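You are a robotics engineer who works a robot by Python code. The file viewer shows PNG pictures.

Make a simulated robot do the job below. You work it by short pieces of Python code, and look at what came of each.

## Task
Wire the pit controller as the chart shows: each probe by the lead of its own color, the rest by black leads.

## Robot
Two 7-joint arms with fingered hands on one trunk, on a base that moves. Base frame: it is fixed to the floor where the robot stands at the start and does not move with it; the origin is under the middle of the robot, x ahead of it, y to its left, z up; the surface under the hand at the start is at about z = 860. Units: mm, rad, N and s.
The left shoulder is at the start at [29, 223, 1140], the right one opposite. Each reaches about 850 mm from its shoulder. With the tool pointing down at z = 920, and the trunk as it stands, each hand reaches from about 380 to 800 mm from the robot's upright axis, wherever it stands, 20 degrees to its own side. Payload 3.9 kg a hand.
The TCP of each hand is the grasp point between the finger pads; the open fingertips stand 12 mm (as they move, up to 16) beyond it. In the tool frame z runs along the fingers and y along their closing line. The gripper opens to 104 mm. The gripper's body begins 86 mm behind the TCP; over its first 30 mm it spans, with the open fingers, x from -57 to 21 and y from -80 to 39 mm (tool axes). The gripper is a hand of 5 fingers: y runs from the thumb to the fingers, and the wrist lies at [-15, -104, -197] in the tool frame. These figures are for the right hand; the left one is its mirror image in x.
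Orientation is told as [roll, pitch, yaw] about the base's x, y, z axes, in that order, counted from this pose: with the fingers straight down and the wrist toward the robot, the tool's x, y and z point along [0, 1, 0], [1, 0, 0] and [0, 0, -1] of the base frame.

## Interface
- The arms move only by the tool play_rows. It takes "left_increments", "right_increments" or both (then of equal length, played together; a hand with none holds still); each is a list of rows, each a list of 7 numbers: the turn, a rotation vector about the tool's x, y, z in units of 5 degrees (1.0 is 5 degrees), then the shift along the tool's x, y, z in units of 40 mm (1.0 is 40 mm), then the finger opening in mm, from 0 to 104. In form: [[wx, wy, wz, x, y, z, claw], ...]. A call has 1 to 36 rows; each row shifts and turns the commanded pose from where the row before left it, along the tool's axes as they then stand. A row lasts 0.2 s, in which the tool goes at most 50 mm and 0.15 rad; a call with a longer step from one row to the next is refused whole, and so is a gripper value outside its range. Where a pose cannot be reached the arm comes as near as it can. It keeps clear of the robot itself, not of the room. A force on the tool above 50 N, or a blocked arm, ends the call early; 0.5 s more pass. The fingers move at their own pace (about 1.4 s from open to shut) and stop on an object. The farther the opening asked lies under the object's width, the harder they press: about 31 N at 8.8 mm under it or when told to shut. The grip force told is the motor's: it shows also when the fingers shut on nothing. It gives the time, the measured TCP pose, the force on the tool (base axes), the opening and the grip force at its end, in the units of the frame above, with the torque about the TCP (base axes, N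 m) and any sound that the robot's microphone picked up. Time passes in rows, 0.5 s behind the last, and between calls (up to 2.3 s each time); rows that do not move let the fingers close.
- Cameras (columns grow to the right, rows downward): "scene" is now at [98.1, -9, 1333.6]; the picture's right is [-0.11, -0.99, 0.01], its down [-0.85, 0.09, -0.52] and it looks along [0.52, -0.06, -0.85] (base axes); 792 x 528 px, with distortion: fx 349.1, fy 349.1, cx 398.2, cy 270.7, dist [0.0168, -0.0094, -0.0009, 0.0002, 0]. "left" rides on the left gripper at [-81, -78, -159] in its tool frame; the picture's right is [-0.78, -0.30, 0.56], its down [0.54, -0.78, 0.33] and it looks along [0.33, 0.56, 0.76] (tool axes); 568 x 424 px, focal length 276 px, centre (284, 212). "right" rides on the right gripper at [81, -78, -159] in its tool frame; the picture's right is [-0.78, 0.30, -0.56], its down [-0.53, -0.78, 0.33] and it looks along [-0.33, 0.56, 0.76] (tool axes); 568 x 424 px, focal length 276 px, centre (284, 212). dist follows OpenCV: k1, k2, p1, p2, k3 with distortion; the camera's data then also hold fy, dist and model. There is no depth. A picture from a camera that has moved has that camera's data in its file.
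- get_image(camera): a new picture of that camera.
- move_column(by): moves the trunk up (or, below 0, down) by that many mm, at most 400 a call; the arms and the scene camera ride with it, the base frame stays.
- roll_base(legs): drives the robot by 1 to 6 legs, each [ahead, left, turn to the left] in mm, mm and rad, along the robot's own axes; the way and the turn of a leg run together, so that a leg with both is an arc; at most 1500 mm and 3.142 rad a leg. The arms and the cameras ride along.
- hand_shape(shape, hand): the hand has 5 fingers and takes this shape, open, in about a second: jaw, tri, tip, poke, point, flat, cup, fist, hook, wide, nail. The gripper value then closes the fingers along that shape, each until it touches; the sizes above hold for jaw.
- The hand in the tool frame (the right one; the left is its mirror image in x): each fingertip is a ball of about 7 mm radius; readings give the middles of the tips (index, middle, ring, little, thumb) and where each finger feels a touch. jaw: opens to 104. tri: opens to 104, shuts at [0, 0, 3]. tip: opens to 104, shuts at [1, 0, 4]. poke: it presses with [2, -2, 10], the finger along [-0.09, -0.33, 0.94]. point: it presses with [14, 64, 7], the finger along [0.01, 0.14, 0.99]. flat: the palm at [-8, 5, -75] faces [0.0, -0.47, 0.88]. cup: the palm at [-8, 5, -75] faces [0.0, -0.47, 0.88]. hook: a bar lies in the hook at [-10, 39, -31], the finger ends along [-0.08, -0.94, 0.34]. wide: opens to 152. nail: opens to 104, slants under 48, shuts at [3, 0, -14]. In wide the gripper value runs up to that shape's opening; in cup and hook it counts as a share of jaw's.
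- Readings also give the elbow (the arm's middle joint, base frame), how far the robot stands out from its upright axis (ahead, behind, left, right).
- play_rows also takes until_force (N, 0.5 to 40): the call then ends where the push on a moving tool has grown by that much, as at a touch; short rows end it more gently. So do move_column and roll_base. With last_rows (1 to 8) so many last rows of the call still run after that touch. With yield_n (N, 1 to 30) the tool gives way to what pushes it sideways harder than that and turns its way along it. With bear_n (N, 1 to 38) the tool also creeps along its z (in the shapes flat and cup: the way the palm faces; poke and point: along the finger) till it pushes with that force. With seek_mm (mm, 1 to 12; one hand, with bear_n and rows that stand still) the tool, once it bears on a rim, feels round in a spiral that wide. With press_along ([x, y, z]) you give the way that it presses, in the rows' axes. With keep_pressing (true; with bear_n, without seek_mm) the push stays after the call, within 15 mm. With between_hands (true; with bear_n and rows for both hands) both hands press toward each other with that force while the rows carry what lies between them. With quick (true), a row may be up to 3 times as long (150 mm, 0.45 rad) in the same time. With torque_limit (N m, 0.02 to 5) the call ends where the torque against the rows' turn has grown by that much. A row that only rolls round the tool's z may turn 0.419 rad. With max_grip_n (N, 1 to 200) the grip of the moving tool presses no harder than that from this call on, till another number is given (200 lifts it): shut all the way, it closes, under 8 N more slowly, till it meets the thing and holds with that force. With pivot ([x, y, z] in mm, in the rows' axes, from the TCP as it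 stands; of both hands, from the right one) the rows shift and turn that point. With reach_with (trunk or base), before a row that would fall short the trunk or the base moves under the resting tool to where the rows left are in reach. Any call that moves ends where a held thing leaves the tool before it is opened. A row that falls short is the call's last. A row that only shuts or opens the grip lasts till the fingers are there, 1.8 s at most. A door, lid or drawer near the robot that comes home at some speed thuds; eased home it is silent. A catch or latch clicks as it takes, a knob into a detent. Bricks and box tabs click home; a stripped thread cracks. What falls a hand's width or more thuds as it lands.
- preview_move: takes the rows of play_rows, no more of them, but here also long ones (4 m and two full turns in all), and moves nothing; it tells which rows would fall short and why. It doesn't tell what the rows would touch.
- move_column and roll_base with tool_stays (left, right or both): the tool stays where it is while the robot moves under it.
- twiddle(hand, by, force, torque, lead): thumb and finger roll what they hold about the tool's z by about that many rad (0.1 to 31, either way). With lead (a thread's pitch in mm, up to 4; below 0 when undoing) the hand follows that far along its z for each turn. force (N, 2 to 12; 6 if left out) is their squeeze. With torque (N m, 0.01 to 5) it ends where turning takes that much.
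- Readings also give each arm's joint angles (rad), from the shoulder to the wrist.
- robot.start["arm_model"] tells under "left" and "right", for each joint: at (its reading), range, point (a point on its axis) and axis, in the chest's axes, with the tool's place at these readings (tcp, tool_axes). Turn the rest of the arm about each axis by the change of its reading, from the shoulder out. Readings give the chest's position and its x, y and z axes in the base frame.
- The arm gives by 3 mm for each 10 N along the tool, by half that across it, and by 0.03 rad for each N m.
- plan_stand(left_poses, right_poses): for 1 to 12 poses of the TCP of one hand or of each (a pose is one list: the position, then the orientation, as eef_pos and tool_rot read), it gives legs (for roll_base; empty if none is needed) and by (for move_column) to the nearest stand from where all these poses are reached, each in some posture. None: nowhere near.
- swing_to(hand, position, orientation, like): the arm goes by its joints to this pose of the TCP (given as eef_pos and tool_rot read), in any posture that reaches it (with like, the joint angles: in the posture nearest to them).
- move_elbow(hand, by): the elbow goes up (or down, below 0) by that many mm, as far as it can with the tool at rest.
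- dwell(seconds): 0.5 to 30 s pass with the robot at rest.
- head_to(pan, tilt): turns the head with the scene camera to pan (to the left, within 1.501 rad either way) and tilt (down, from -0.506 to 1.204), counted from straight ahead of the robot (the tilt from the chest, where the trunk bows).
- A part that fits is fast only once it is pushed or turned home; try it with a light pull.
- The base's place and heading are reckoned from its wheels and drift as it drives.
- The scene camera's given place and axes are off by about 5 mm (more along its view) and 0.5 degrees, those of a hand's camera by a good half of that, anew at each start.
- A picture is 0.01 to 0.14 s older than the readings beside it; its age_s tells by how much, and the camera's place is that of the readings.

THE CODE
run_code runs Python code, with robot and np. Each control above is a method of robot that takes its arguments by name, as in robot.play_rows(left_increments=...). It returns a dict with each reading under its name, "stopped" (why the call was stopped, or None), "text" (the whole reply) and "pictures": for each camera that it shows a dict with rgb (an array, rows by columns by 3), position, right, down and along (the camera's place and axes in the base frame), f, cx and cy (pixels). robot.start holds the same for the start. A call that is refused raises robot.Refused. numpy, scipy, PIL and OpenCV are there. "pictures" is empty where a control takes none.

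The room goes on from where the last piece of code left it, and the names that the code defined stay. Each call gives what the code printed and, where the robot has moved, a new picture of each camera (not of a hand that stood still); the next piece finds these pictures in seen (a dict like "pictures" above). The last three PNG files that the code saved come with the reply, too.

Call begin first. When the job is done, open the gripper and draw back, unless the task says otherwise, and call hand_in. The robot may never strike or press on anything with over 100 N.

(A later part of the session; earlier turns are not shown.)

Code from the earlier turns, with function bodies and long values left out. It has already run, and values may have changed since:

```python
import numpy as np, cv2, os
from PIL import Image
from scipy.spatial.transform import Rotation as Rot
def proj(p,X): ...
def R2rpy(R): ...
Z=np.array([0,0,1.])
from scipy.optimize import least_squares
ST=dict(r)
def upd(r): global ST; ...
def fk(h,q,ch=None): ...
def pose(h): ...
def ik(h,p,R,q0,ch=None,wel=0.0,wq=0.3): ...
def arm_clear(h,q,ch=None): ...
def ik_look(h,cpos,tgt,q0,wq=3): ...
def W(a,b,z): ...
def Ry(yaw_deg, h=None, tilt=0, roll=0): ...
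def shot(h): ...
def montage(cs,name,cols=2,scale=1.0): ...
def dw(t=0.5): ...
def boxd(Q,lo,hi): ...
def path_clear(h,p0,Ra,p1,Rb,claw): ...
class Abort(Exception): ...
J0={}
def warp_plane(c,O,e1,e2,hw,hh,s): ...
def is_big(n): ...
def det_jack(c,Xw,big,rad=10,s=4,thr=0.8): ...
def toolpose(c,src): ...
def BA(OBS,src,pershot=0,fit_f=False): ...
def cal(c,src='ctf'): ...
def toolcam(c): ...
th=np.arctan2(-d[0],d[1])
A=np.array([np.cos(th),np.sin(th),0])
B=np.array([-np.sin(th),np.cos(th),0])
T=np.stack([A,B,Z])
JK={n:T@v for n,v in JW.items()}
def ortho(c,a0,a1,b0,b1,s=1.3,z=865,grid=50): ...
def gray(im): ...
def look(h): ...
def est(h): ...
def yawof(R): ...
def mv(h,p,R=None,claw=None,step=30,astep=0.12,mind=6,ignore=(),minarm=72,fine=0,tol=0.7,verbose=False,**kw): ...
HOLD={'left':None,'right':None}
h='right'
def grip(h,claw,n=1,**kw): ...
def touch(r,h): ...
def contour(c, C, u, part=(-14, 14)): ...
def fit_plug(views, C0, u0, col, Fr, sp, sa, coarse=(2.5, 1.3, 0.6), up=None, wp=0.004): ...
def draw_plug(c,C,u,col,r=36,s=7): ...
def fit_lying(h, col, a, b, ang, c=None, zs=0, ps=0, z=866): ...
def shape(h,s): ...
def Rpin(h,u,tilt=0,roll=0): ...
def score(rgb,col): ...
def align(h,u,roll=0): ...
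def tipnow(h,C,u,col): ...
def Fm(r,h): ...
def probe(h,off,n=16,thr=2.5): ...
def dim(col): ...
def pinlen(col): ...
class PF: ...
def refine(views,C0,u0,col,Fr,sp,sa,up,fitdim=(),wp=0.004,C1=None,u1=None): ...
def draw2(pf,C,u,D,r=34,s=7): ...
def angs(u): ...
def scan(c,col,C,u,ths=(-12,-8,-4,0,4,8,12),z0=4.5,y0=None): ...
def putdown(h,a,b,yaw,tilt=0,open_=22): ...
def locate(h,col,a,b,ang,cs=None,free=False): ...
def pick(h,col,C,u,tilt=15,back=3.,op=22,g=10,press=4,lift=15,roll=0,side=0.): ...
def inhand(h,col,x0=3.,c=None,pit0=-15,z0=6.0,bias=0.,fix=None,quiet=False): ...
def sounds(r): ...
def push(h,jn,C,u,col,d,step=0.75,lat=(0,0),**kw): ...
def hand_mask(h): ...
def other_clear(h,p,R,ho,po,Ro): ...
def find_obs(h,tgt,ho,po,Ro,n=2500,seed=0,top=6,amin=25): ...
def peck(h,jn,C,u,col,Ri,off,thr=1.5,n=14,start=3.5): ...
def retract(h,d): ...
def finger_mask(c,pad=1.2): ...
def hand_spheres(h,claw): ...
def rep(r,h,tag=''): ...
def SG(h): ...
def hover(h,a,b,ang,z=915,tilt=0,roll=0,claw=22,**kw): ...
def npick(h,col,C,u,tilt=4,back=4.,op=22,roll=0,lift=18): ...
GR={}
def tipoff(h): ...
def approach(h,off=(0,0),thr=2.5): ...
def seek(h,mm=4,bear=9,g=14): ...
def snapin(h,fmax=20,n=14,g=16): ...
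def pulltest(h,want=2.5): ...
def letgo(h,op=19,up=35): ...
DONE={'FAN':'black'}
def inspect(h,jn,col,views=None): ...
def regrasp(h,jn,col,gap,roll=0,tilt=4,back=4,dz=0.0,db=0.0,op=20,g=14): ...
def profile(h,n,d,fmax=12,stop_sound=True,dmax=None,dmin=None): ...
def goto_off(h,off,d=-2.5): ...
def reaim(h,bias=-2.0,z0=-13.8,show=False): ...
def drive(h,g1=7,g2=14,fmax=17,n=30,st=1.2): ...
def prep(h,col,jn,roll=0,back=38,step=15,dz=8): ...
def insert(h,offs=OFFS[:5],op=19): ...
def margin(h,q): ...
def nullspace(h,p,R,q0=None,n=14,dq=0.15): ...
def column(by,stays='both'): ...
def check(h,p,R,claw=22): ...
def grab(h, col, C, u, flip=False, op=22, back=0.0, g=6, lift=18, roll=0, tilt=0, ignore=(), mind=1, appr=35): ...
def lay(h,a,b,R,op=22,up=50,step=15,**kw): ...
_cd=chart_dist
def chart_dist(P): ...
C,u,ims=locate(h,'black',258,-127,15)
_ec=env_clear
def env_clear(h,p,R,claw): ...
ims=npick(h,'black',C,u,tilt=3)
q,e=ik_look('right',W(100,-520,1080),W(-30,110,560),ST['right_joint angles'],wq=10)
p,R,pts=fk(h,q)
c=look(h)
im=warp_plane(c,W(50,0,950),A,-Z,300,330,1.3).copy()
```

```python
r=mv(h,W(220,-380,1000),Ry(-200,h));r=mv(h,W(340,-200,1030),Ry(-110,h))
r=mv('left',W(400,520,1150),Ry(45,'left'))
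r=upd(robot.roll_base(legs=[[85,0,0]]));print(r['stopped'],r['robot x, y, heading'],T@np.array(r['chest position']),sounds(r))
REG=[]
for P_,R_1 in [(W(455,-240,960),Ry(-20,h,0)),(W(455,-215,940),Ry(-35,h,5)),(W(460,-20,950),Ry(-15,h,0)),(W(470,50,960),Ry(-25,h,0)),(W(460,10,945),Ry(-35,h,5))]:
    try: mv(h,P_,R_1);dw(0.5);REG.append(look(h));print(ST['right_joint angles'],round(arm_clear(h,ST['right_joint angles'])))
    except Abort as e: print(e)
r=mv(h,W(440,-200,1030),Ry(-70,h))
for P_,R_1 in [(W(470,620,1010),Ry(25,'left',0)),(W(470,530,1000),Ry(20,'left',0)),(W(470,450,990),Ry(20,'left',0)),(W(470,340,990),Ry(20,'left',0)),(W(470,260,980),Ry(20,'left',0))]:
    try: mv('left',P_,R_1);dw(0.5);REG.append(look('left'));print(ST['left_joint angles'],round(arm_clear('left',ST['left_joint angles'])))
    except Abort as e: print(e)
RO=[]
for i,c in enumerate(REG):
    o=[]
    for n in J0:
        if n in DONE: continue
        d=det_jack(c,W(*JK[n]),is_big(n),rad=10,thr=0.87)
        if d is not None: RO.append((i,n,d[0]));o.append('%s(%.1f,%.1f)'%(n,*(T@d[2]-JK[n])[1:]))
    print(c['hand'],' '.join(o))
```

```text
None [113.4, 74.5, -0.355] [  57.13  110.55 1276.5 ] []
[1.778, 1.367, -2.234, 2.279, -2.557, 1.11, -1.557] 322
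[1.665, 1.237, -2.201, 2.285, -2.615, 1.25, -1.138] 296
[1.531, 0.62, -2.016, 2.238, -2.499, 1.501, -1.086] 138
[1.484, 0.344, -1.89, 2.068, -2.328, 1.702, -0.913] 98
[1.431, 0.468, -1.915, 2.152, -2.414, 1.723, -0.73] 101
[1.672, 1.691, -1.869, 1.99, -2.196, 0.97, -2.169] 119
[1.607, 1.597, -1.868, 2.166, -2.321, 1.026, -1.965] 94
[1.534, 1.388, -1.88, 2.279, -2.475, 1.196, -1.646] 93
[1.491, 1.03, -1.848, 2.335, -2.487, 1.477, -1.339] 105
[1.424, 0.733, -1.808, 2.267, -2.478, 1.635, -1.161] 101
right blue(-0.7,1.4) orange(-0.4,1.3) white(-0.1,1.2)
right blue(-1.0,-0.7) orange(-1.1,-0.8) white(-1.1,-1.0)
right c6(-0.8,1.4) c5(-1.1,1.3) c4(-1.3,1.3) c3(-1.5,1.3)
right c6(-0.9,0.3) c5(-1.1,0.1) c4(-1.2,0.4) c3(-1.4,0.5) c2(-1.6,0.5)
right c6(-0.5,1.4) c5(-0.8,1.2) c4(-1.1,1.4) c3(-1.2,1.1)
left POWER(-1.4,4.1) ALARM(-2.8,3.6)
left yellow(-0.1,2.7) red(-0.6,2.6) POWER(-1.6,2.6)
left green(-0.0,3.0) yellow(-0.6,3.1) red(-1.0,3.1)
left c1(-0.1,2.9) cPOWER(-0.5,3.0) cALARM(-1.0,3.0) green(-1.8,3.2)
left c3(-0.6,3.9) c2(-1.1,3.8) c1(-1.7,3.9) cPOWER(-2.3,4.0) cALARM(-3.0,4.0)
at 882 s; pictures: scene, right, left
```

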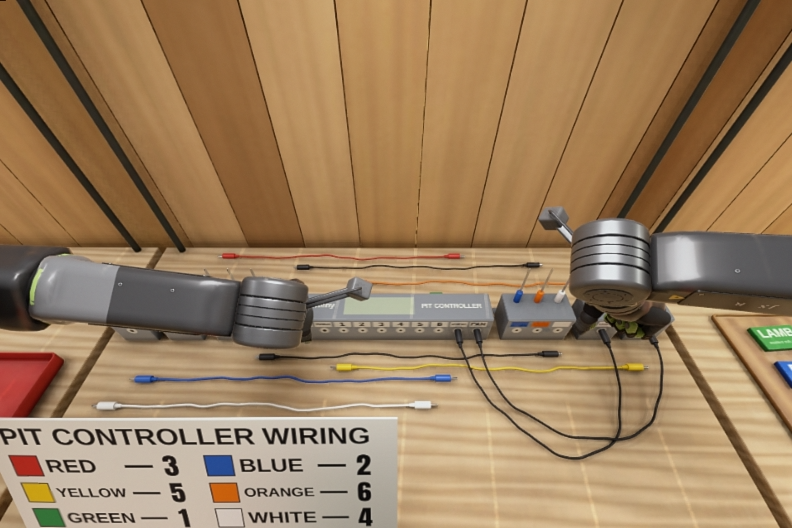

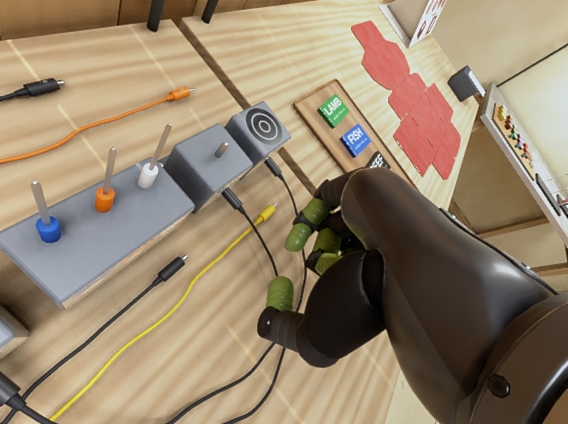

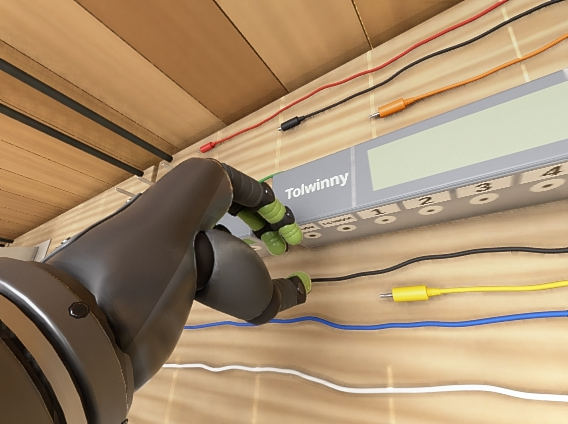

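```python
def register(REG,RO,fitz=False):
    def f(x,ret=False):
        res=[];D=x[4:].reshape(-1,3)
        for i,n,uv in RO:
            j=JK[n];X=W(j[0]+x[0]+x[2]*(j[1]-100)/1000,j[1]+x[1],j[2]+x[3]*fitz)+D[i]
            res+=list(proj(REG[i],X)-uv)
        if ret:return np.array(res)
        return np.r_[np.array(res)/0.2,D.ravel()/0.55,x[3]*0.01]
    s=least_squares(f,np.zeros(4+3*len(REG)));print(s.x[:4],np.std(f(s.x,True)));return s.x
x=register(REG,RO,True);x=register(REG,RO)
JW={n:W(JK[n][0]+x[0]+x[2]*(JK[n][1]-100)/1000,JK[n][1]+x[1],900.1) for n in J0}
P=np.array([JW[n] for n in J0]);d=np.linalg.svd(P[:,:2]-P[:,:2].mean(0))[2][0];d*=np.sign(d@B[:2])
th=np.arctan2(-d[0],d[1]);A=np.array([np.cos(th),np.sin(th),0]);B=np.array([-np.sin(th),np.cos(th),0]);T=np.stack([A,B,Z]);print(np.degrees(th))
JK={n:T@v for n,v in JW.items()};print(JK['FAN'],JK['c4'],JK['ALARM'])
r=mv('left',W(450,420,1150),Ry(45,'left'));r=mv('left',W(430,600,1200),Ry(45,'left'))
r=mv(h,W(400,-330,1150),Ry(-70,h))
sc=shot('scene');Image.fromarray(ortho(sc,250,800,-480,700)).save('a.png')
```

```text
[ 0.8  -0.83  0.76 -0.24] 0.051282146301440436
[ 0.76 -0.84  0.76  0.  ] 0.05486660537727087
-19.507538387032017
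[ 516.6  -386.01  900.1 ] [516.6   95.47 900.1 ] [516.6  614.34 900.1 ]
at 889 s; pictures: scene, right, left, a.png
```

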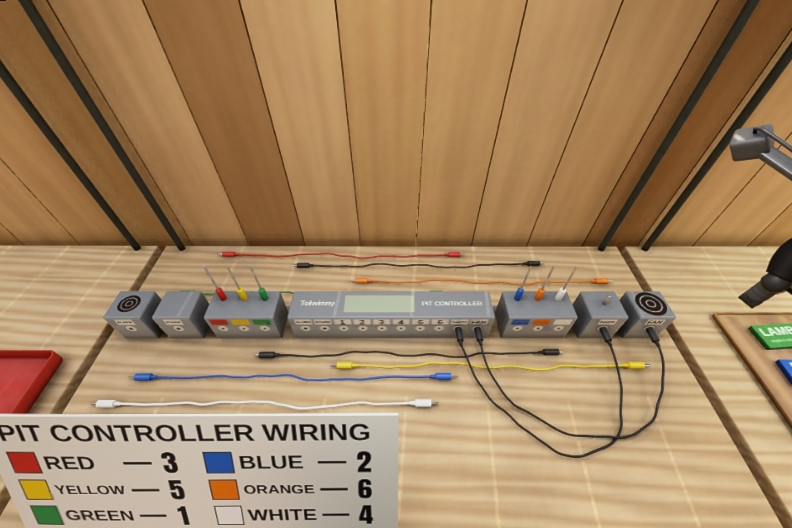

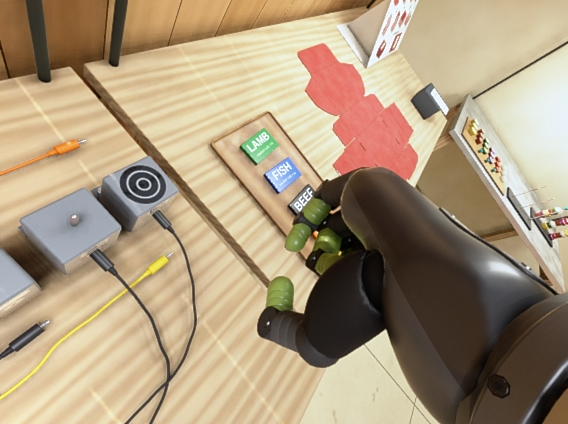

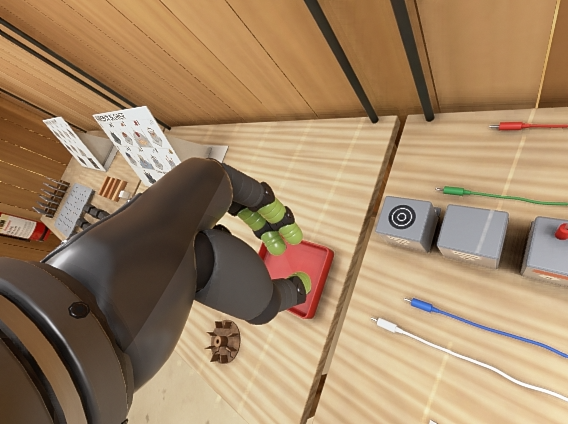

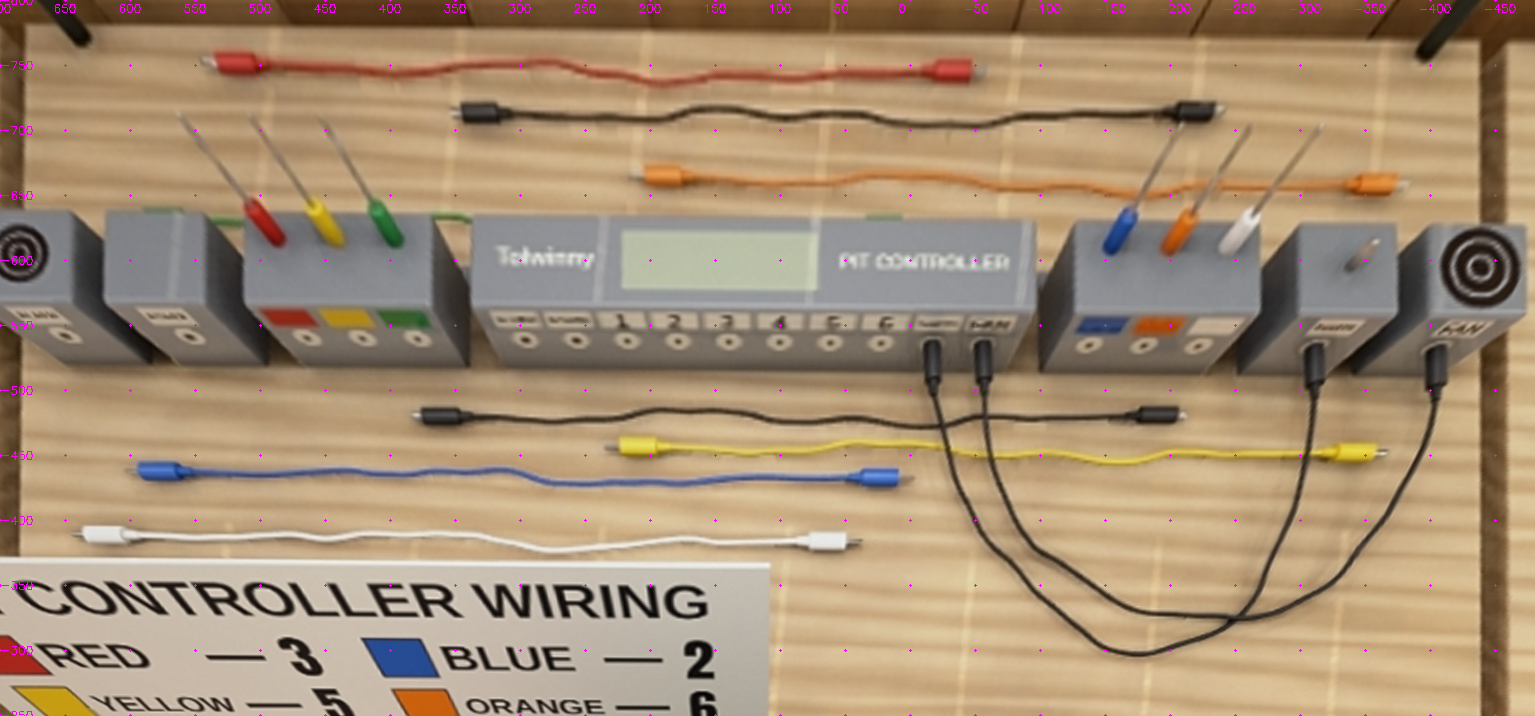

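```python
check(h,W(663,183,852),Ry(0,h,3))
r=mv(h,W(560,-20,1100),Ry(-30,h))
r=mv(h,W(660,150,1000),Ry(0,h),verbose=True)
r=hover(h,662,190,90,z=930,verbose=True)
C,u,ims=locate(h,'orange',662,190,90);c=look(h)
Image.fromarray(ortho(c,580,760,110,290,4,863,10)).save('a.png');check(h,C-14*Z-7*u,Rpin(h,u,3))
```

```text
{'table': 0, 'ctrl': 15} q [ 1.25 -0.09 -1.86  0.87 -2.35  0.89 -1.74] err 0.0 margin 0.31 arm 197
stop None | T [659.58 150.28 997.9 ] rpy [0.003, 0.007, -0.338] F [ 0.43 -1.23  0.  ] w 19.0 g 0.0 q [1.55, 0.103, -1.787, 1.278, -2.168, 1.15, -1.77]
   err [-0.69  0.56 -0.9 ] [0.22 0.37 0.05] clear 254
stop None | T [663.47 179.13 930.2 ] rpy [-0.003, -0.001, -0.341] F [ 0.22 -0.03 -0.5 ] w 20.6 g 0.0 q [1.428, -0.026, -1.847, 1.089, -2.25, 1.058, -1.738]
   err [1.18 1.59 0.97] [-0.1  -0.16  0.  ] clear 222
plug [666.7  185.44 866.  ] ang 89.4 pitch 0.0 q 0.60
 refined [666.85 185.71 866.  ] ang 89.9 pitch 0.0 q 0.45
{'table': 0, 'ctrl': 18} q [ 1.27 -0.07 -1.89  0.9  -2.33  0.87 -1.72] err 0.0 margin 0.33 arm 203
at 897 s; pictures: scene, right, a.png
```

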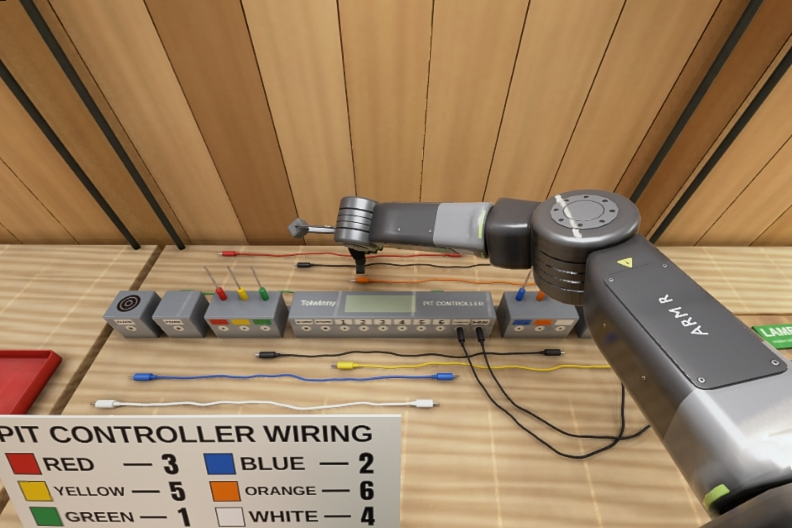

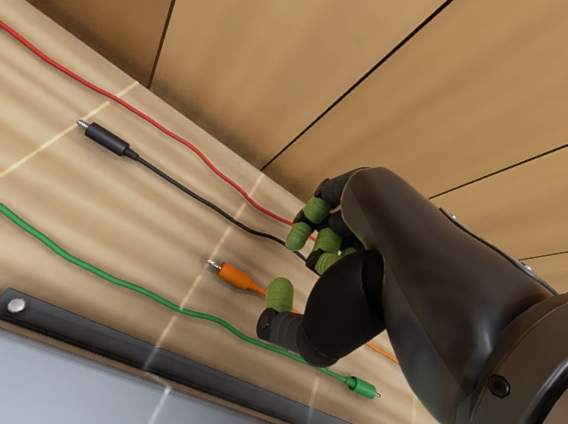

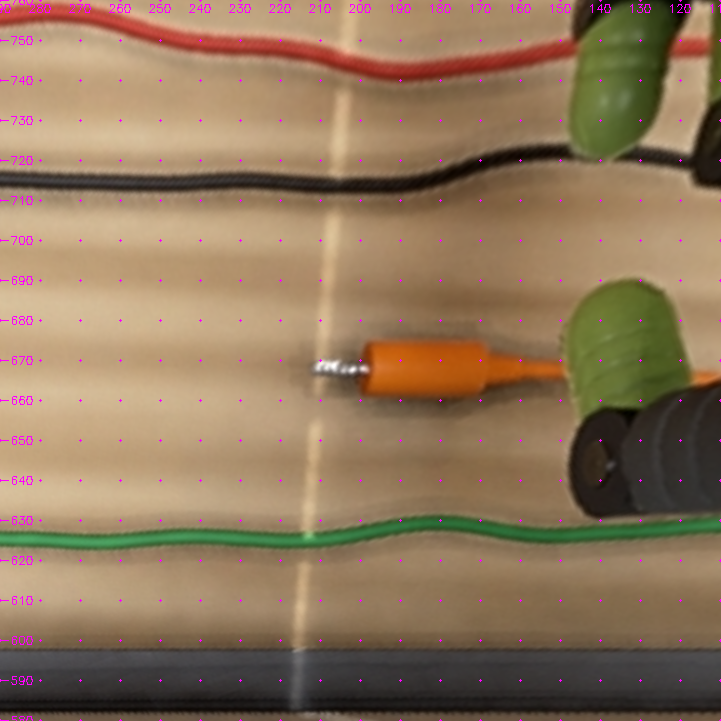

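```python
ims=npick(h,'orange',C,u,tilt=3,roll=3,op=20);montage(ims,'a.png')
def Rfree(zdir,xhint):
    z=np.array(zdir,float);z/=np.linalg.norm(z);x=np.array(xhint,float);x-=z*(x@z);x/=np.linalg.norm(x);return np.stack([x,np.cross(z,x),z],1)
def qpath(h,wps):
    q=np.array(ST[h+'_joint angles']);p0,Ra=pose(h)
    for p,R in wps:
        rv=Rot.from_matrix(Ra.T@R).as_rotvec();mm=9;ac=999
        for t in np.linspace(0,1,6)[1:]:
            q,e=ik(h,p0+(p-p0)*t,Ra@Rot.from_rotvec(rv*t).as_matrix(),q,wq=2);mm=min(mm,margin(h,q));ac=min(ac,arm_clear(h,q))
        pts=fk(h,q)[2];pc=path_clear(h,p0,Ra,p,R,12)
        print(T@p,q,'e %.1f margin %.2f arm %.0f'%(e,mm,ac),'wrist',(T@pts[5]).round(),'elbow',(T@pts[3]).round(),{k:round(v) for k,v in pc.items() if v<40});p0,Ra=p,R
wps=[(W(660,150,1100),Ry(0,h,10,-10)),(W(660,80,1300),Ry(-20,h,30,-30)),(W(650,0,1500),Ry(-40,h,45,-30)),(W(450,-250,1520),Ry(-70,h,55,-20)),(W(300,-430,1500),Ry(-110,h,55,-20))]
qpath(h,wps)
```

```text
touch z 853.6 w 19.7 g 0.0 F [ 0.23 -0.66  1.5 ] touch [[5.7, 19.9, -6.2]] stopped in row 8 (right hand): the force on the tool changed 
shut z 853.2 w 8.1 g 5.3 F [0.59 0.08 1.72] touch [[4.6, 7.7, -11.8], [2.9, -7.3, -15.3]]  
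lift z 869.9 w 7.8 g 6.3 F [-0.06 -0.51 -0.25] touch [[4.9, 5.3, -14.1], [3.5, -7.5, -15.6]]  
axis z in tool at pick -11.3
inhand C [  7.05  -1.44 -12.92] yaw -1.6 pitch -2.7 (raw -2.7) tip [ 34.5   -2.2  -11.61] scan [0.63 0.6  0.57 0.56 0.56 0.59 0.63]
flat raw pitch -5.1 (true -3.0)
[ 660.  150. 1100.] [ 1.53  0.26 -1.53  1.53 -2.38  1.25 -1.68] e 0.0 margin 0.44 arm 222 wrist [ 523.  105. 1271.] elbow [ 412. -177. 1263.] {'table': 17, 'ctrl': 23}
[ 660.   80. 1300.] [ 1.73  0.37 -1.37  1.78 -2.6   1.65 -1.21] e 0.0 margin 0.26 arm 276 wrist [ 458.   77. 1395.] elbow [ 398. -212. 1327.] {}
[ 650.   -0. 1500.] [ 2.02  0.33 -1.2   1.5  -2.53  1.87 -1.2 ] e 0.0 margin 0.14 arm 313 wrist [ 444.   49. 1573.] elbow [ 371. -201. 1418.] {}
[ 450. -250. 1520.] [ 2.77  1.03 -1.74  2.03 -1.99  2.01 -0.89] e 0.0 margin 0.00 arm 321 wrist [ 270. -139. 1593.] elbow [ 159. -380. 1447.] {}
[ 300. -430. 1500.] [ 0.63  2.39  0.07  2.08 -1.87  1.88 -0.71] e 0.1 margin 0.00 arm 321 wrist [ 233. -229. 1573.] elbow [ -37. -329. 1480.] {}
at 904 s; pictures: scene, right, a.png
```

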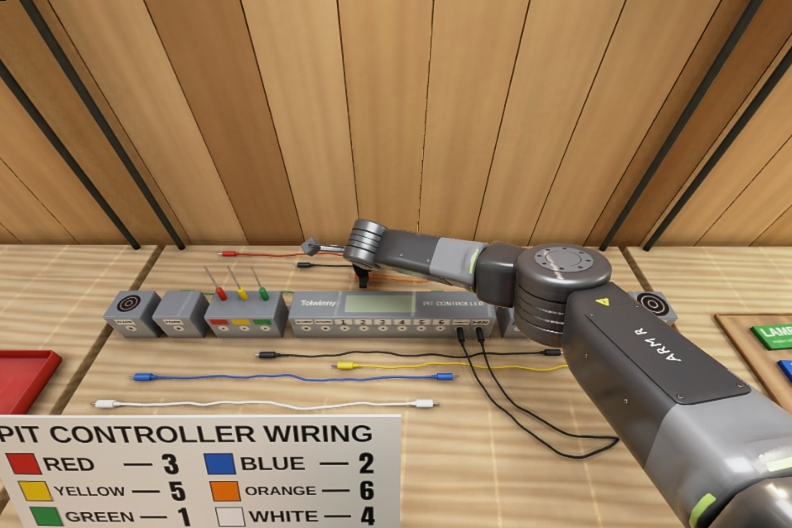

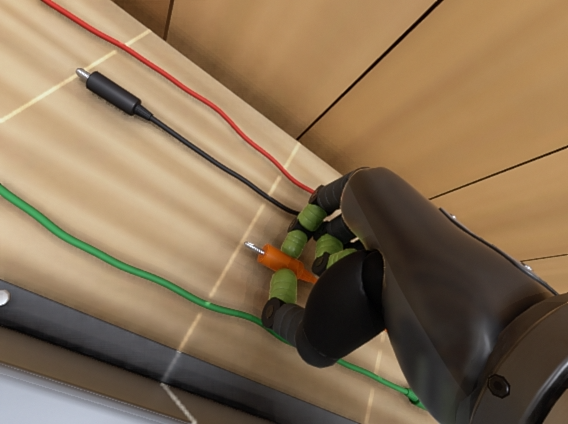

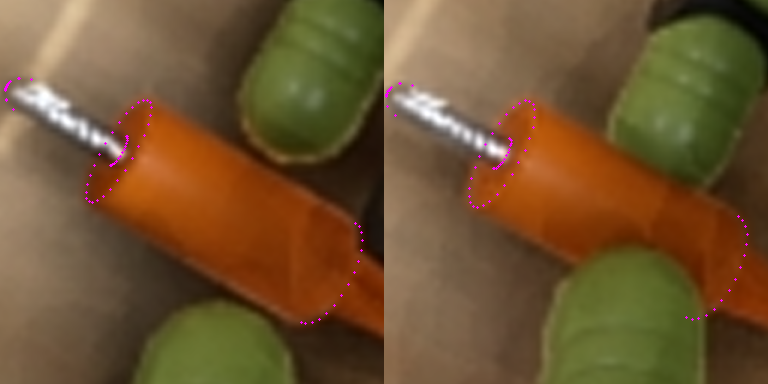

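```python
r=mv(h,W(660,130,1050),Ry(0,h,10,-10),step=15)
r=mv(h,W(660,-50,1250),Ry(-30,h,45,-10),step=20,verbose=True)
r=upd(robot.head_to(pan=0,tilt=-0.3));up1=shot('scene')
r=upd(robot.head_to(pan=0,tilt=0.85))
Image.fromarray(up1['rgb']).save('a.png');print(T@up1['position'])
```

```text
stop None | T [ 660.12  -52.48 1250.4 ] rpy [0.792, -0.121, -0.987] F [ 0.23 -0.34 -0.7 ] w 7.8 g 6.3 q [1.525, 0.84, -1.215, 1.929, -2.379, 1.283, -1.189]
  >> ['right_touch: [[3.5, 5.5, -13.1], -, -, -, [2.5, -7.5, -13.3]]']
   err [-0.6  -2.86  0.2 ] [0.   0.09 0.1 ] clear 323
[ 156.8  110.5 1584.4]
at 915 s; pictures: scene, right, a.png
```

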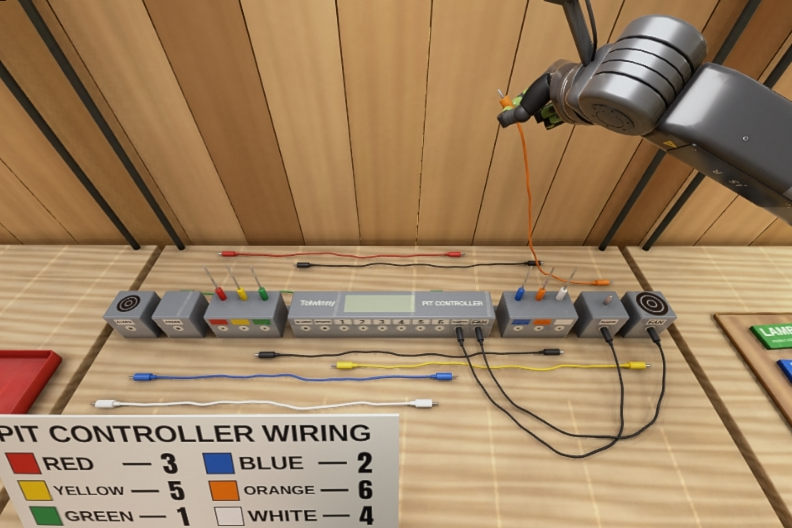

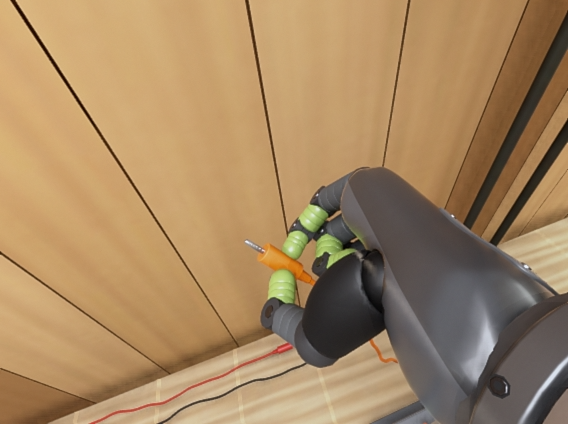

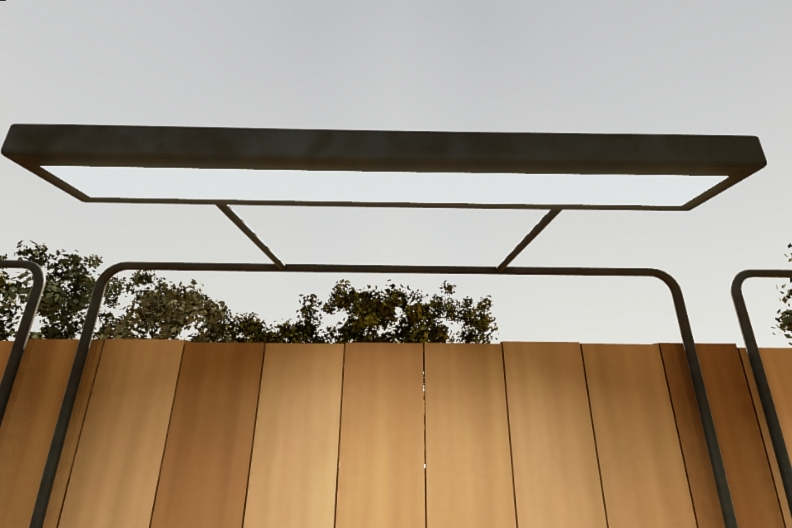

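```python
_ec2=env_clear
def env_clear(h,p,R,claw):
    d=_ec2(h,p,R,claw);S=hand_spheres(h,claw);Q=(p+S[:,:3]@R.T)@T.T;d['lamp']=(1770-Q[:,2]-S[:,3]).min()
    d['trayR']=(boxd(Q,[140,-800,850],[570,-550,885])-S[:,3]).min();d['trayL']=(boxd(Q,[370,720,850],[530,920,895])-S[:,3]).min();return d
wps=[(W(660,-280,1420),Ry(-50,h,60,0)),(W(650,-360,1530),Ry(-60,h,70,0)),(W(450,-400,1530),Ry(-75,h,70,0)),(W(300,-480,1500),Ry(-100,h,70,0))]
qpath(h,wps)
for p,R in wps[:2]: r=mv(h,p,R,step=15)
r=dw(2);rep(r,h)
```

```text
[ 660. -280. 1420.] [ 1.71  1.11 -0.98  1.55 -1.98  1.21 -1.52] e 0.0 margin 0.57 arm 323 wrist [ 456. -315. 1506.] elbow [ 243. -399. 1307.] {}
[ 650. -360. 1530.] [ 1.9   1.05 -0.93  1.29 -2.07  1.25 -1.54] e 0.0 margin 0.75 arm 323 wrist [ 433. -365. 1583.] elbow [ 251. -389. 1342.] {}
[ 450. -400. 1530.] [ 2.01  1.43 -0.83  1.83 -2.05  1.65 -1.32] e 0.0 margin 0.36 arm 323 wrist [ 239. -348. 1583.] elbow [ 134. -434. 1312.] {}
[ 300. -480. 1500.] [ 2.09  1.69 -0.74  2.03 -2.21  1.94 -1.31] e 0.0 margin 0.07 arm 323 wrist [ 131. -344. 1553.] elbow [  57. -438. 1275.] {}
 z 1528.0 w 7.0 g 6.2 F [ 0.12 -0.11 -0.25] touch [[3.8, 4.9, -12.9], [3.4, -6.4, -14.3]]
at 925 s; pictures: scene, right
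```

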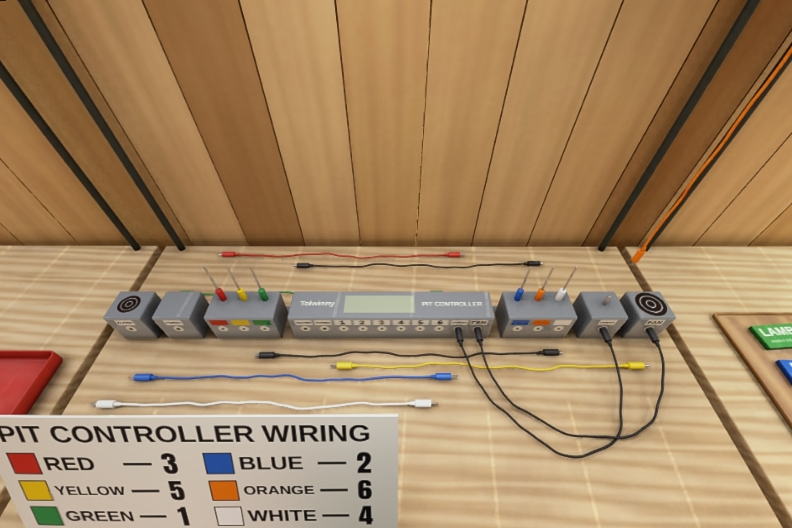

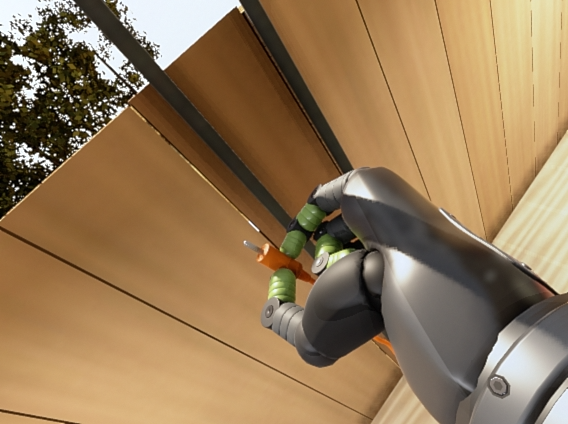

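```python
def bestR(h,p,tilts,yaws,rolls=(0,),q0=None,top=3):
    q0=np.array(ST[h+'_joint angles'] if q0 is None else q0);out=[]
    for tl in tilts:
        for yw in yaws:
            for rl in rolls:
                R=Ry(yw,h,tl,rl);q,e=ik(h,p,R,q0,wq=2)
                if e<1 and min(env_clear(h,p,R,12).values())>10: out.append((round(min(margin(h,q),abs(q[5])-0.1),2),tl,yw,rl,q.round(2),round(arm_clear(h,q))))
    out.sort(key=lambda o:-o[0])
    for o in out[:top]:print(T@p,o)
    return out
for p,tl in [(W(300,-430,1450),(70,85)),(W(220,-370,1250),(50,70)),(W(200,-280,1080),(20,45)),(W(270,-200,900),(3,))]:
    bestR(h,p,tl,range(-170,-19,15),top=4)
```

```text
[ 300. -430. 1450.] (np.float64(0.55), 85, -35, 0, array([ 2.42,  2.01, -1.24,  1.66, -1.02,  1.4 , -2.05]), 325)
[ 300. -430. 1450.] (np.float64(0.49), 70, -65, 0, array([ 2.2 ,  1.99, -0.92,  1.98, -1.54,  1.52, -1.64]), 325)
[ 300. -430. 1450.] (np.float64(0.48), 70, -50, 0, array([ 2.25,  1.95, -0.99,  1.79, -1.32,  1.53, -1.9 ]), 325)
[ 300. -430. 1450.] (np.float64(0.47), 85, -50, 0, array([ 2.38,  2.09, -1.17,  1.88, -1.25,  1.29, -1.83]), 325)
[ 220. -370. 1250.] (np.float64(0.21), 50, -20, 0, array([ 2.43,  2.34, -1.33,  1.96, -1.06,  1.8 , -2.58]), 325)
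[ 220. -370. 1250.] (np.float64(0.14), 50, -35, 0, array([ 2.42,  2.43, -1.25,  2.12, -1.19,  1.72, -2.4 ]), 325)
[ 220. -370. 1250.] (np.float64(0.12), 70, -20, 0, array([ 2.6 ,  2.44, -1.45,  1.88, -0.96,  1.78, -2.47]), 325)
[ 220. -370. 1250.] (np.float64(0.06), 50, -50, 0, array([ 2.39,  2.51, -1.17,  2.28, -1.32,  1.65, -2.19]), 325)
[ 270. -200.  900.] (np.float64(0.32), 3, -170, 0, array([ 1.08,  1.13, -1.67,  2.15, -1.59,  1.69,  0.89]), 279)
[ 270. -200.  900.] (np.float64(0.21), 3, -155, 0, array([ 1.05,  1.09, -1.66,  2.21, -1.71,  1.79,  0.77]), 251)
[ 270. -200.  900.] (np.float64(0.11), 3, -140, 0, array([ 0.99,  1.05, -1.64,  2.27, -1.85,  1.9 ,  0.62]), 227)
[ 270. -200.  900.] (np.float64(0.01), 3, -125, 0, array([ 0.92,  1.03, -1.62,  2.34, -2.02,  1.99,  0.45]), 209)
at 925 s; pictures: none, as the robot has not moved
```

```python
r=mv(h,W(430,-400,1530),Ry(-65,h,85),step=12)
r=upd(robot.roll_base(legs=[[-85,0,0]]));print(r['stopped'],r['robot x, y, heading'],T@np.array(r['chest position']),sounds(r))
wps=[(W(290,-425,1470),Ry(-65,h,85)),(W(270,-410,1420),Ry(-65,h,80)),(W(215,-350,1300),Ry(-50,h,60)),(W(200,-280,1180),Ry(-40,h,45)),(W(230,-220,1020),Ry(-60,h,25)),(W(265,-170,900),Ry(-85,h,5))]
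qpath(h,wps)
```

```text
None [37.0, 104.3, -0.357] [ -30.34  112.   1270.8 ] []
[ 290. -425. 1470.] [ 1.9   2.04 -0.97  2.02 -1.6   0.96 -1.4 ] e 0.0 margin 0.49 arm 377 wrist [  67. -414. 1472.] elbow [-128. -409. 1240.] {}
[ 270. -410. 1420.] [ 1.92  2.17 -1.05  2.15 -1.56  0.95 -1.45] e 0.0 margin 0.36 arm 377 wrist [  47. -398. 1439.] elbow [-163. -388. 1221.] {}
[ 215. -350. 1300.] [ 2.02  2.4  -1.18  2.29 -1.26  1.15 -1.97] e 0.0 margin 0.17 arm 377 wrist [  11. -385. 1386.] elbow [-207. -343. 1180.] {}
[ 200. -280. 1180.] [ 2.04  2.56 -1.46  2.51 -1.37  1.14 -2.23] e 10.4 margin 0.00 arm 377 wrist [  25. -340. 1310.] elbow [-233. -305. 1156.] {}
[ 230. -220. 1020.] [ 1.43  1.84 -1.99  2.51 -2.72  1.04 -0.94] e 91.6 margin 0.00 arm 377 wrist [ 154. -255. 1164.] elbow [ -68. -431. 1273.] {}
[ 265. -170.  900.] [ 1.06  0.92 -1.76  2.34 -2.4   2.01 -0.15] e 0.0 margin 0.00 arm 177 wrist [ 224.  -69. 1095.] elbow [ 187. -362. 1164.] {}
at 933 s; pictures: scene, right, left
```

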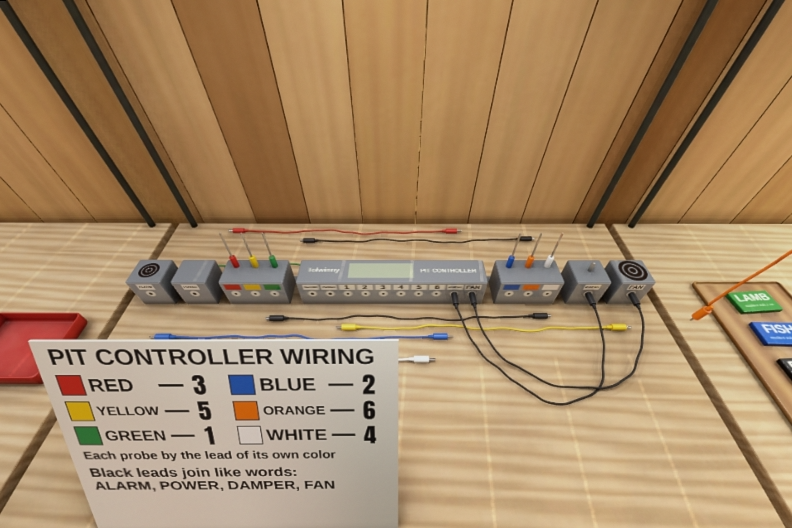

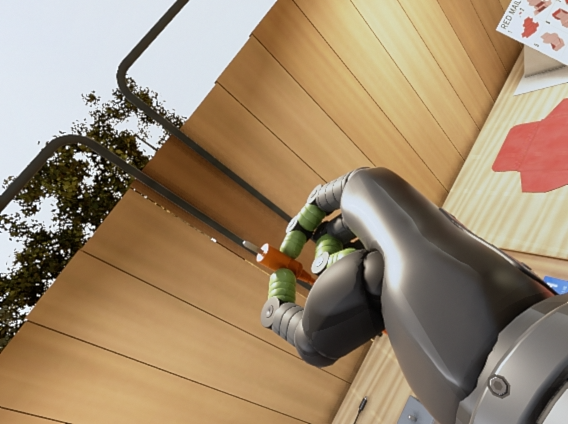

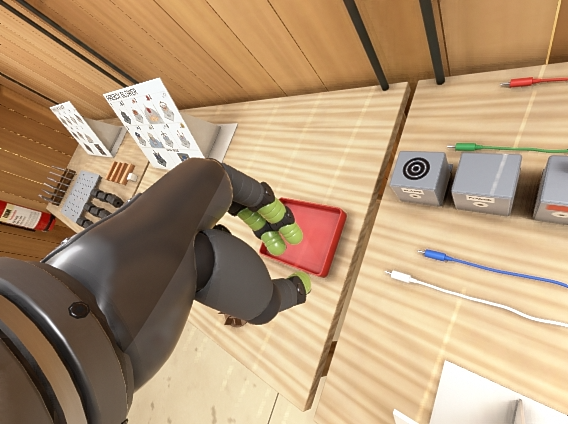

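```python
for p,tl in [(W(235,-425,1450),(85,)),(W(240,-370,1370),(70,85)),(W(290,-290,1270),(45,70)),(W(340,-230,1130),(20,45)),(W(380,-190,1000),(10,25))]:
    bestR(h,p,tl,range(-110,1,15),rolls=(0,25),top=3)
```

```text
[ 235. -425. 1450.] (np.float64(0.6), 85, -50, 25, array([ 2.22,  1.92, -1.22,  1.5 , -0.81,  1.41, -2.2 ]), 377)
[ 235. -425. 1450.] (np.float64(0.57), 85, -35, 0, array([ 2.25,  2.  , -1.2 ,  1.66, -0.96,  1.29, -2.09]), 377)
[ 235. -425. 1450.] (np.float64(0.55), 85, -20, 0, array([ 2.21,  1.89, -1.24,  1.43, -0.73,  1.46, -2.3 ]), 377)
[ 240. -370. 1370.] (np.float64(0.54), 70, -20, 0, array([ 2.22,  2.02, -1.34,  1.74, -0.85,  1.41, -2.37]), 377)
[ 240. -370. 1370.] (np.float64(0.54), 85, -35, 25, array([ 2.37,  2.03, -1.58,  1.65, -0.62,  1.42, -2.4 ]), 377)
[ 240. -370. 1370.] (np.float64(0.53), 70, -50, 25, array([ 2.16,  2.04, -1.27,  1.79, -0.92,  1.42, -2.16]), 377)
[ 290. -290. 1270.] (np.float64(0.56), 45, -35, 25, array([ 1.79,  1.87, -1.23,  1.95, -1.01,  1.39, -2.26]), 377)
[ 290. -290. 1270.] (np.float64(0.51), 70, -35, 25, array([ 2.18,  2.05, -1.7 ,  1.96, -0.8 ,  1.17, -2.45]), 377)
[ 290. -290. 1270.] (np.float64(0.47), 45, -20, 25, array([ 1.72,  1.76, -1.22,  1.8 , -0.88,  1.5 , -2.53]), 377)
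[ 340. -230. 1130.] (np.float64(0.46), 20, -20, 25, array([ 1.39,  1.54, -1.17,  2.05, -1.41,  1.36, -2.25]), 377)
[ 340. -230. 1130.] (np.float64(0.46), 20, -5, 25, array([ 1.36,  1.48, -1.15,  1.96, -1.33,  1.41, -2.54]), 377)
[ 340. -230. 1130.] (np.float64(0.38), 45, -35, 25, array([ 1.53,  1.82, -1.52,  2.13, -1.2 ,  0.84, -2.28]), 377)
[ 380. -190. 1000.] (np.float64(0.56), 10, -5, 25, array([ 1.23,  1.25, -1.34,  1.95, -1.73,  1.25, -2.35]), 355)
[ 380. -190. 1000.] (np.float64(0.53), 25, -20, 25, array([ 1.13,  1.4 , -1.33,  1.98, -1.61,  0.95, -2.22]), 377)
[ 380. -190. 1000.] (np.float64(0.5), 10, -20, 25, array([ 1.23,  1.27, -1.36,  2.01, -1.81,  1.26, -2.04]), 350)
at 933 s; pictures: none, as the robot has not moved
```

```python
wps=[(W(235,-420,1470),Ry(-50,h,85,15)),(W(235,-415,1435),Ry(-50,h,82,18)),(W(240,-350,1370),Ry(-45,h,70,25)),(W(285,-260,1270),Ry(-35,h,45,25)),(W(340,-200,1130),Ry(-25,h,22,25))]
qpath(h,wps)
for i,(p,R) in enumerate(wps):
    r=mv(h,p,R,step=12)
    if i==0: dw(3)
rep(r,h)
```

```text
[ 235. -420. 1470.] [ 2.09  1.97 -1.06  1.64 -0.92  1.27 -2.05] e 0.0 margin 0.59 arm 377 wrist [  36. -522. 1474.] elbow [-100. -418. 1224.] {}
[ 235. -415. 1435.] [ 2.11  2.02 -1.15  1.66 -0.87  1.3  -2.14] e 0.0 margin 0.55 arm 377 wrist [  42. -527. 1451.] elbow [-110. -413. 1215.] {}
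[ 240. -350. 1370.] [ 2.08  2.03 -1.25  1.81 -0.82  1.39 -2.21] e 0.0 margin 0.53 arm 377 wrist [  80. -494. 1432.] elbow [-114. -411. 1215.] {}
[ 285. -260. 1270.] [ 1.93  1.86 -1.32  2.05 -1.05  1.4  -2.15] e 0.0 margin 0.46 arm 377 wrist [ 179. -391. 1417.] elbow [ -71. -429. 1249.] {}
[ 340. -200. 1130.] [ 1.73  1.53 -1.53  2.14 -1.45  1.31 -2.06] e 0.0 margin 0.37 arm 377 wrist [ 288. -284. 1331.] elbow [  33. -438. 1278.] {}
 z 1130.0 w 7.0 g 6.0 F [-0.12 -0.57  0.7 ] touch [[2.4, 6.2, -12.0], [2.7, -6.9, -13.2]]
at 952 s; pictures: scene, right
```

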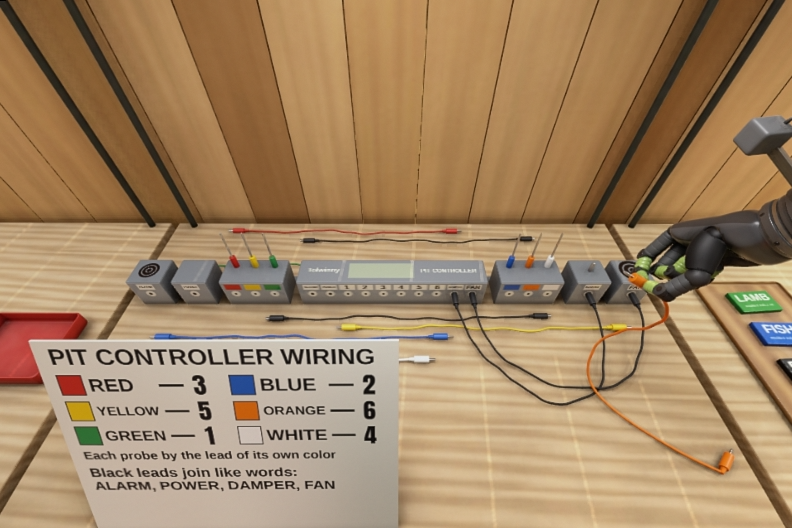

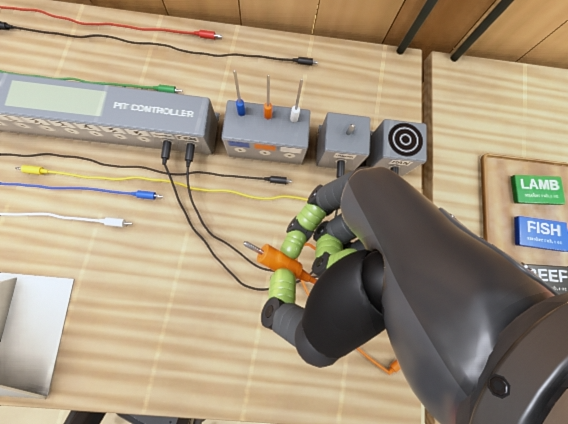

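```python
r=mv(h,W(385,-170,1000),Ry(-45,h,15,15),step=12)
r=mv(h,W(400,-180,900),Ry(-80,h,5,0),step=12)
lay(h,400,-185,Ry(-85,h,0),up=62)
C,u,ims=locate(h,'orange',406,-185,5);montage(ims,'a.png',1)
```

```text
plug [ 405.93 -179.21  866.  ] ang 35.1 pitch 0.0 q 0.52
 refined [ 406.08 -178.88  866.  ] ang 33.8 pitch 0.0 q 0.36
at 965 s; pictures: scene, right, a.png
```

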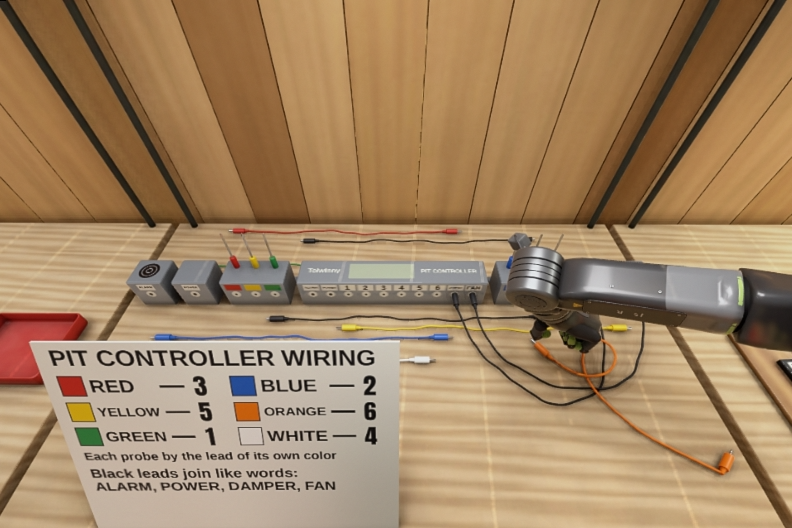

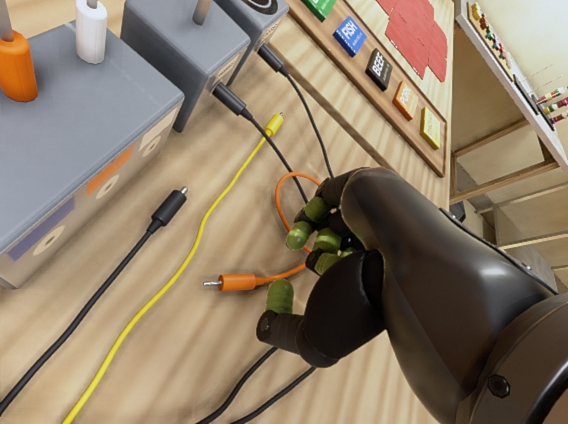

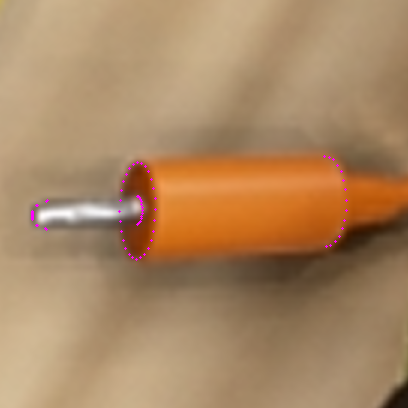

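```python
def reg_views(h,views,REG):
    for P_,R_1 in views:
        try: mv(h,P_,R_1);dw(0.5);REG.append(look(h))
        except Abort as e: print(str(e)[:100])
def reg_solve(REG):
    global JK
    RO=[]
    for i,c in enumerate(REG):
        for n in J0:
            if n in DONE: continue
            d=det_jack(c,W(*JK[n]),is_big(n),rad=8,thr=0.88)
            if d is not None: RO.append((i,n,d[0]))
    print(len(RO),[sum(o[0]==i for o in RO) for i in range(len(REG))])
    def f(x,ret=False):
        res=[];D=x[3:].reshape(-1,3)
        for i,n,uv in RO:
            j=JK[n];res+=list(proj(REG[i],W(j[0]+x[0]+x[2]*(j[1]-100)/1000,j[1]+x[1],j[2])+D[i])-uv)
        if ret:return np.array(res)
        return np.r_[np.array(res)/0.2,D.ravel()/0.55,x[2]/2.0]
    s=least_squares(f,np.zeros(3+3*len(REG)));x=s.x;print('shift',x[:3],'res %.2f'%np.std(f(x,True)))
    JK={n:np.array([j[0]+x[0]+x[2]*(j[1]-100)/1000,j[1]+x[1],j[2]]) for n,j in JK.items()}
REG=[];reg_views(h,[(W(450,-240,960),Ry(-20,h,0)),(W(455,-215,940),Ry(-35,h,5)),(W(465,-20,960),Ry(-20,h,0)),(W(475,20,960),Ry(-35,h,5))],REG)
reg_solve(REG)
r=hover(h,406,-179,34,z=925)
C,u,ims=locate(h,'orange',406,-179,34)
ims+=npick(h,'orange',C,u,tilt=4)
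ims.append(prep(h,'orange','orange',roll=15));montage([cv2.resize(i,(384,384)) for i in ims],'a.png',4)
g=GR[h];print({k:round(v) for k,v in env_clear(h,W(*JK['orange'])-g['Ri']@(g['C']+14*g['u']),g['Ri'],10).items() if v<30})
```

```text
13 [3, 3, 4, 3]
shift [-0.72 -0.57  0.63] res 0.04
plug [ 406.66 -178.9   866.  ] ang 33.7 pitch 0.0 q 0.58
 refined [ 407.12 -178.73  866.  ] ang 34.0 pitch 0.0 q 0.31
touch z 854.0 w 21.9 g 0.0 F [-0.85  0.02  3.2 ] touch [[5.1, 15.9, -7.4], [-1.2, -16.8, -7.3]] stopped in row 8 (right hand): the force on the tool changed 
shut z 852.5 w 8.4 g 5.7 F [-0.26  0.06  2.13] touch [[3.7, 6.0, -12.8], [2.4, -7.1, -12.6]]  
lift z 869.7 w 7.9 g 6.6 F [0.08 0.14 0.28] touch [[4.1, 4.8, -14.3], [3.1, -6.9, -14.3]]  
axis z in tool at pick -12.1
inhand C [  4.88  -1.1  -13.12] yaw -2.8 pitch -4.4 (raw -4.4) tip [ 32.26  -2.45 -10.99] scan [0.56 0.5  0.44 0.41 0.44 0.51 0.6 ]
flat raw pitch -5.4 (true -4.0)
inhand C [  4.84  -1.27 -12.99] yaw -4.1 pitch -5.8 tip [ 32.13  -3.26 -10.22] tries 2
{'table': 28, 'boxR': 4, 'prR': 22}
at 988 s; pictures: scene, right, a.png
```

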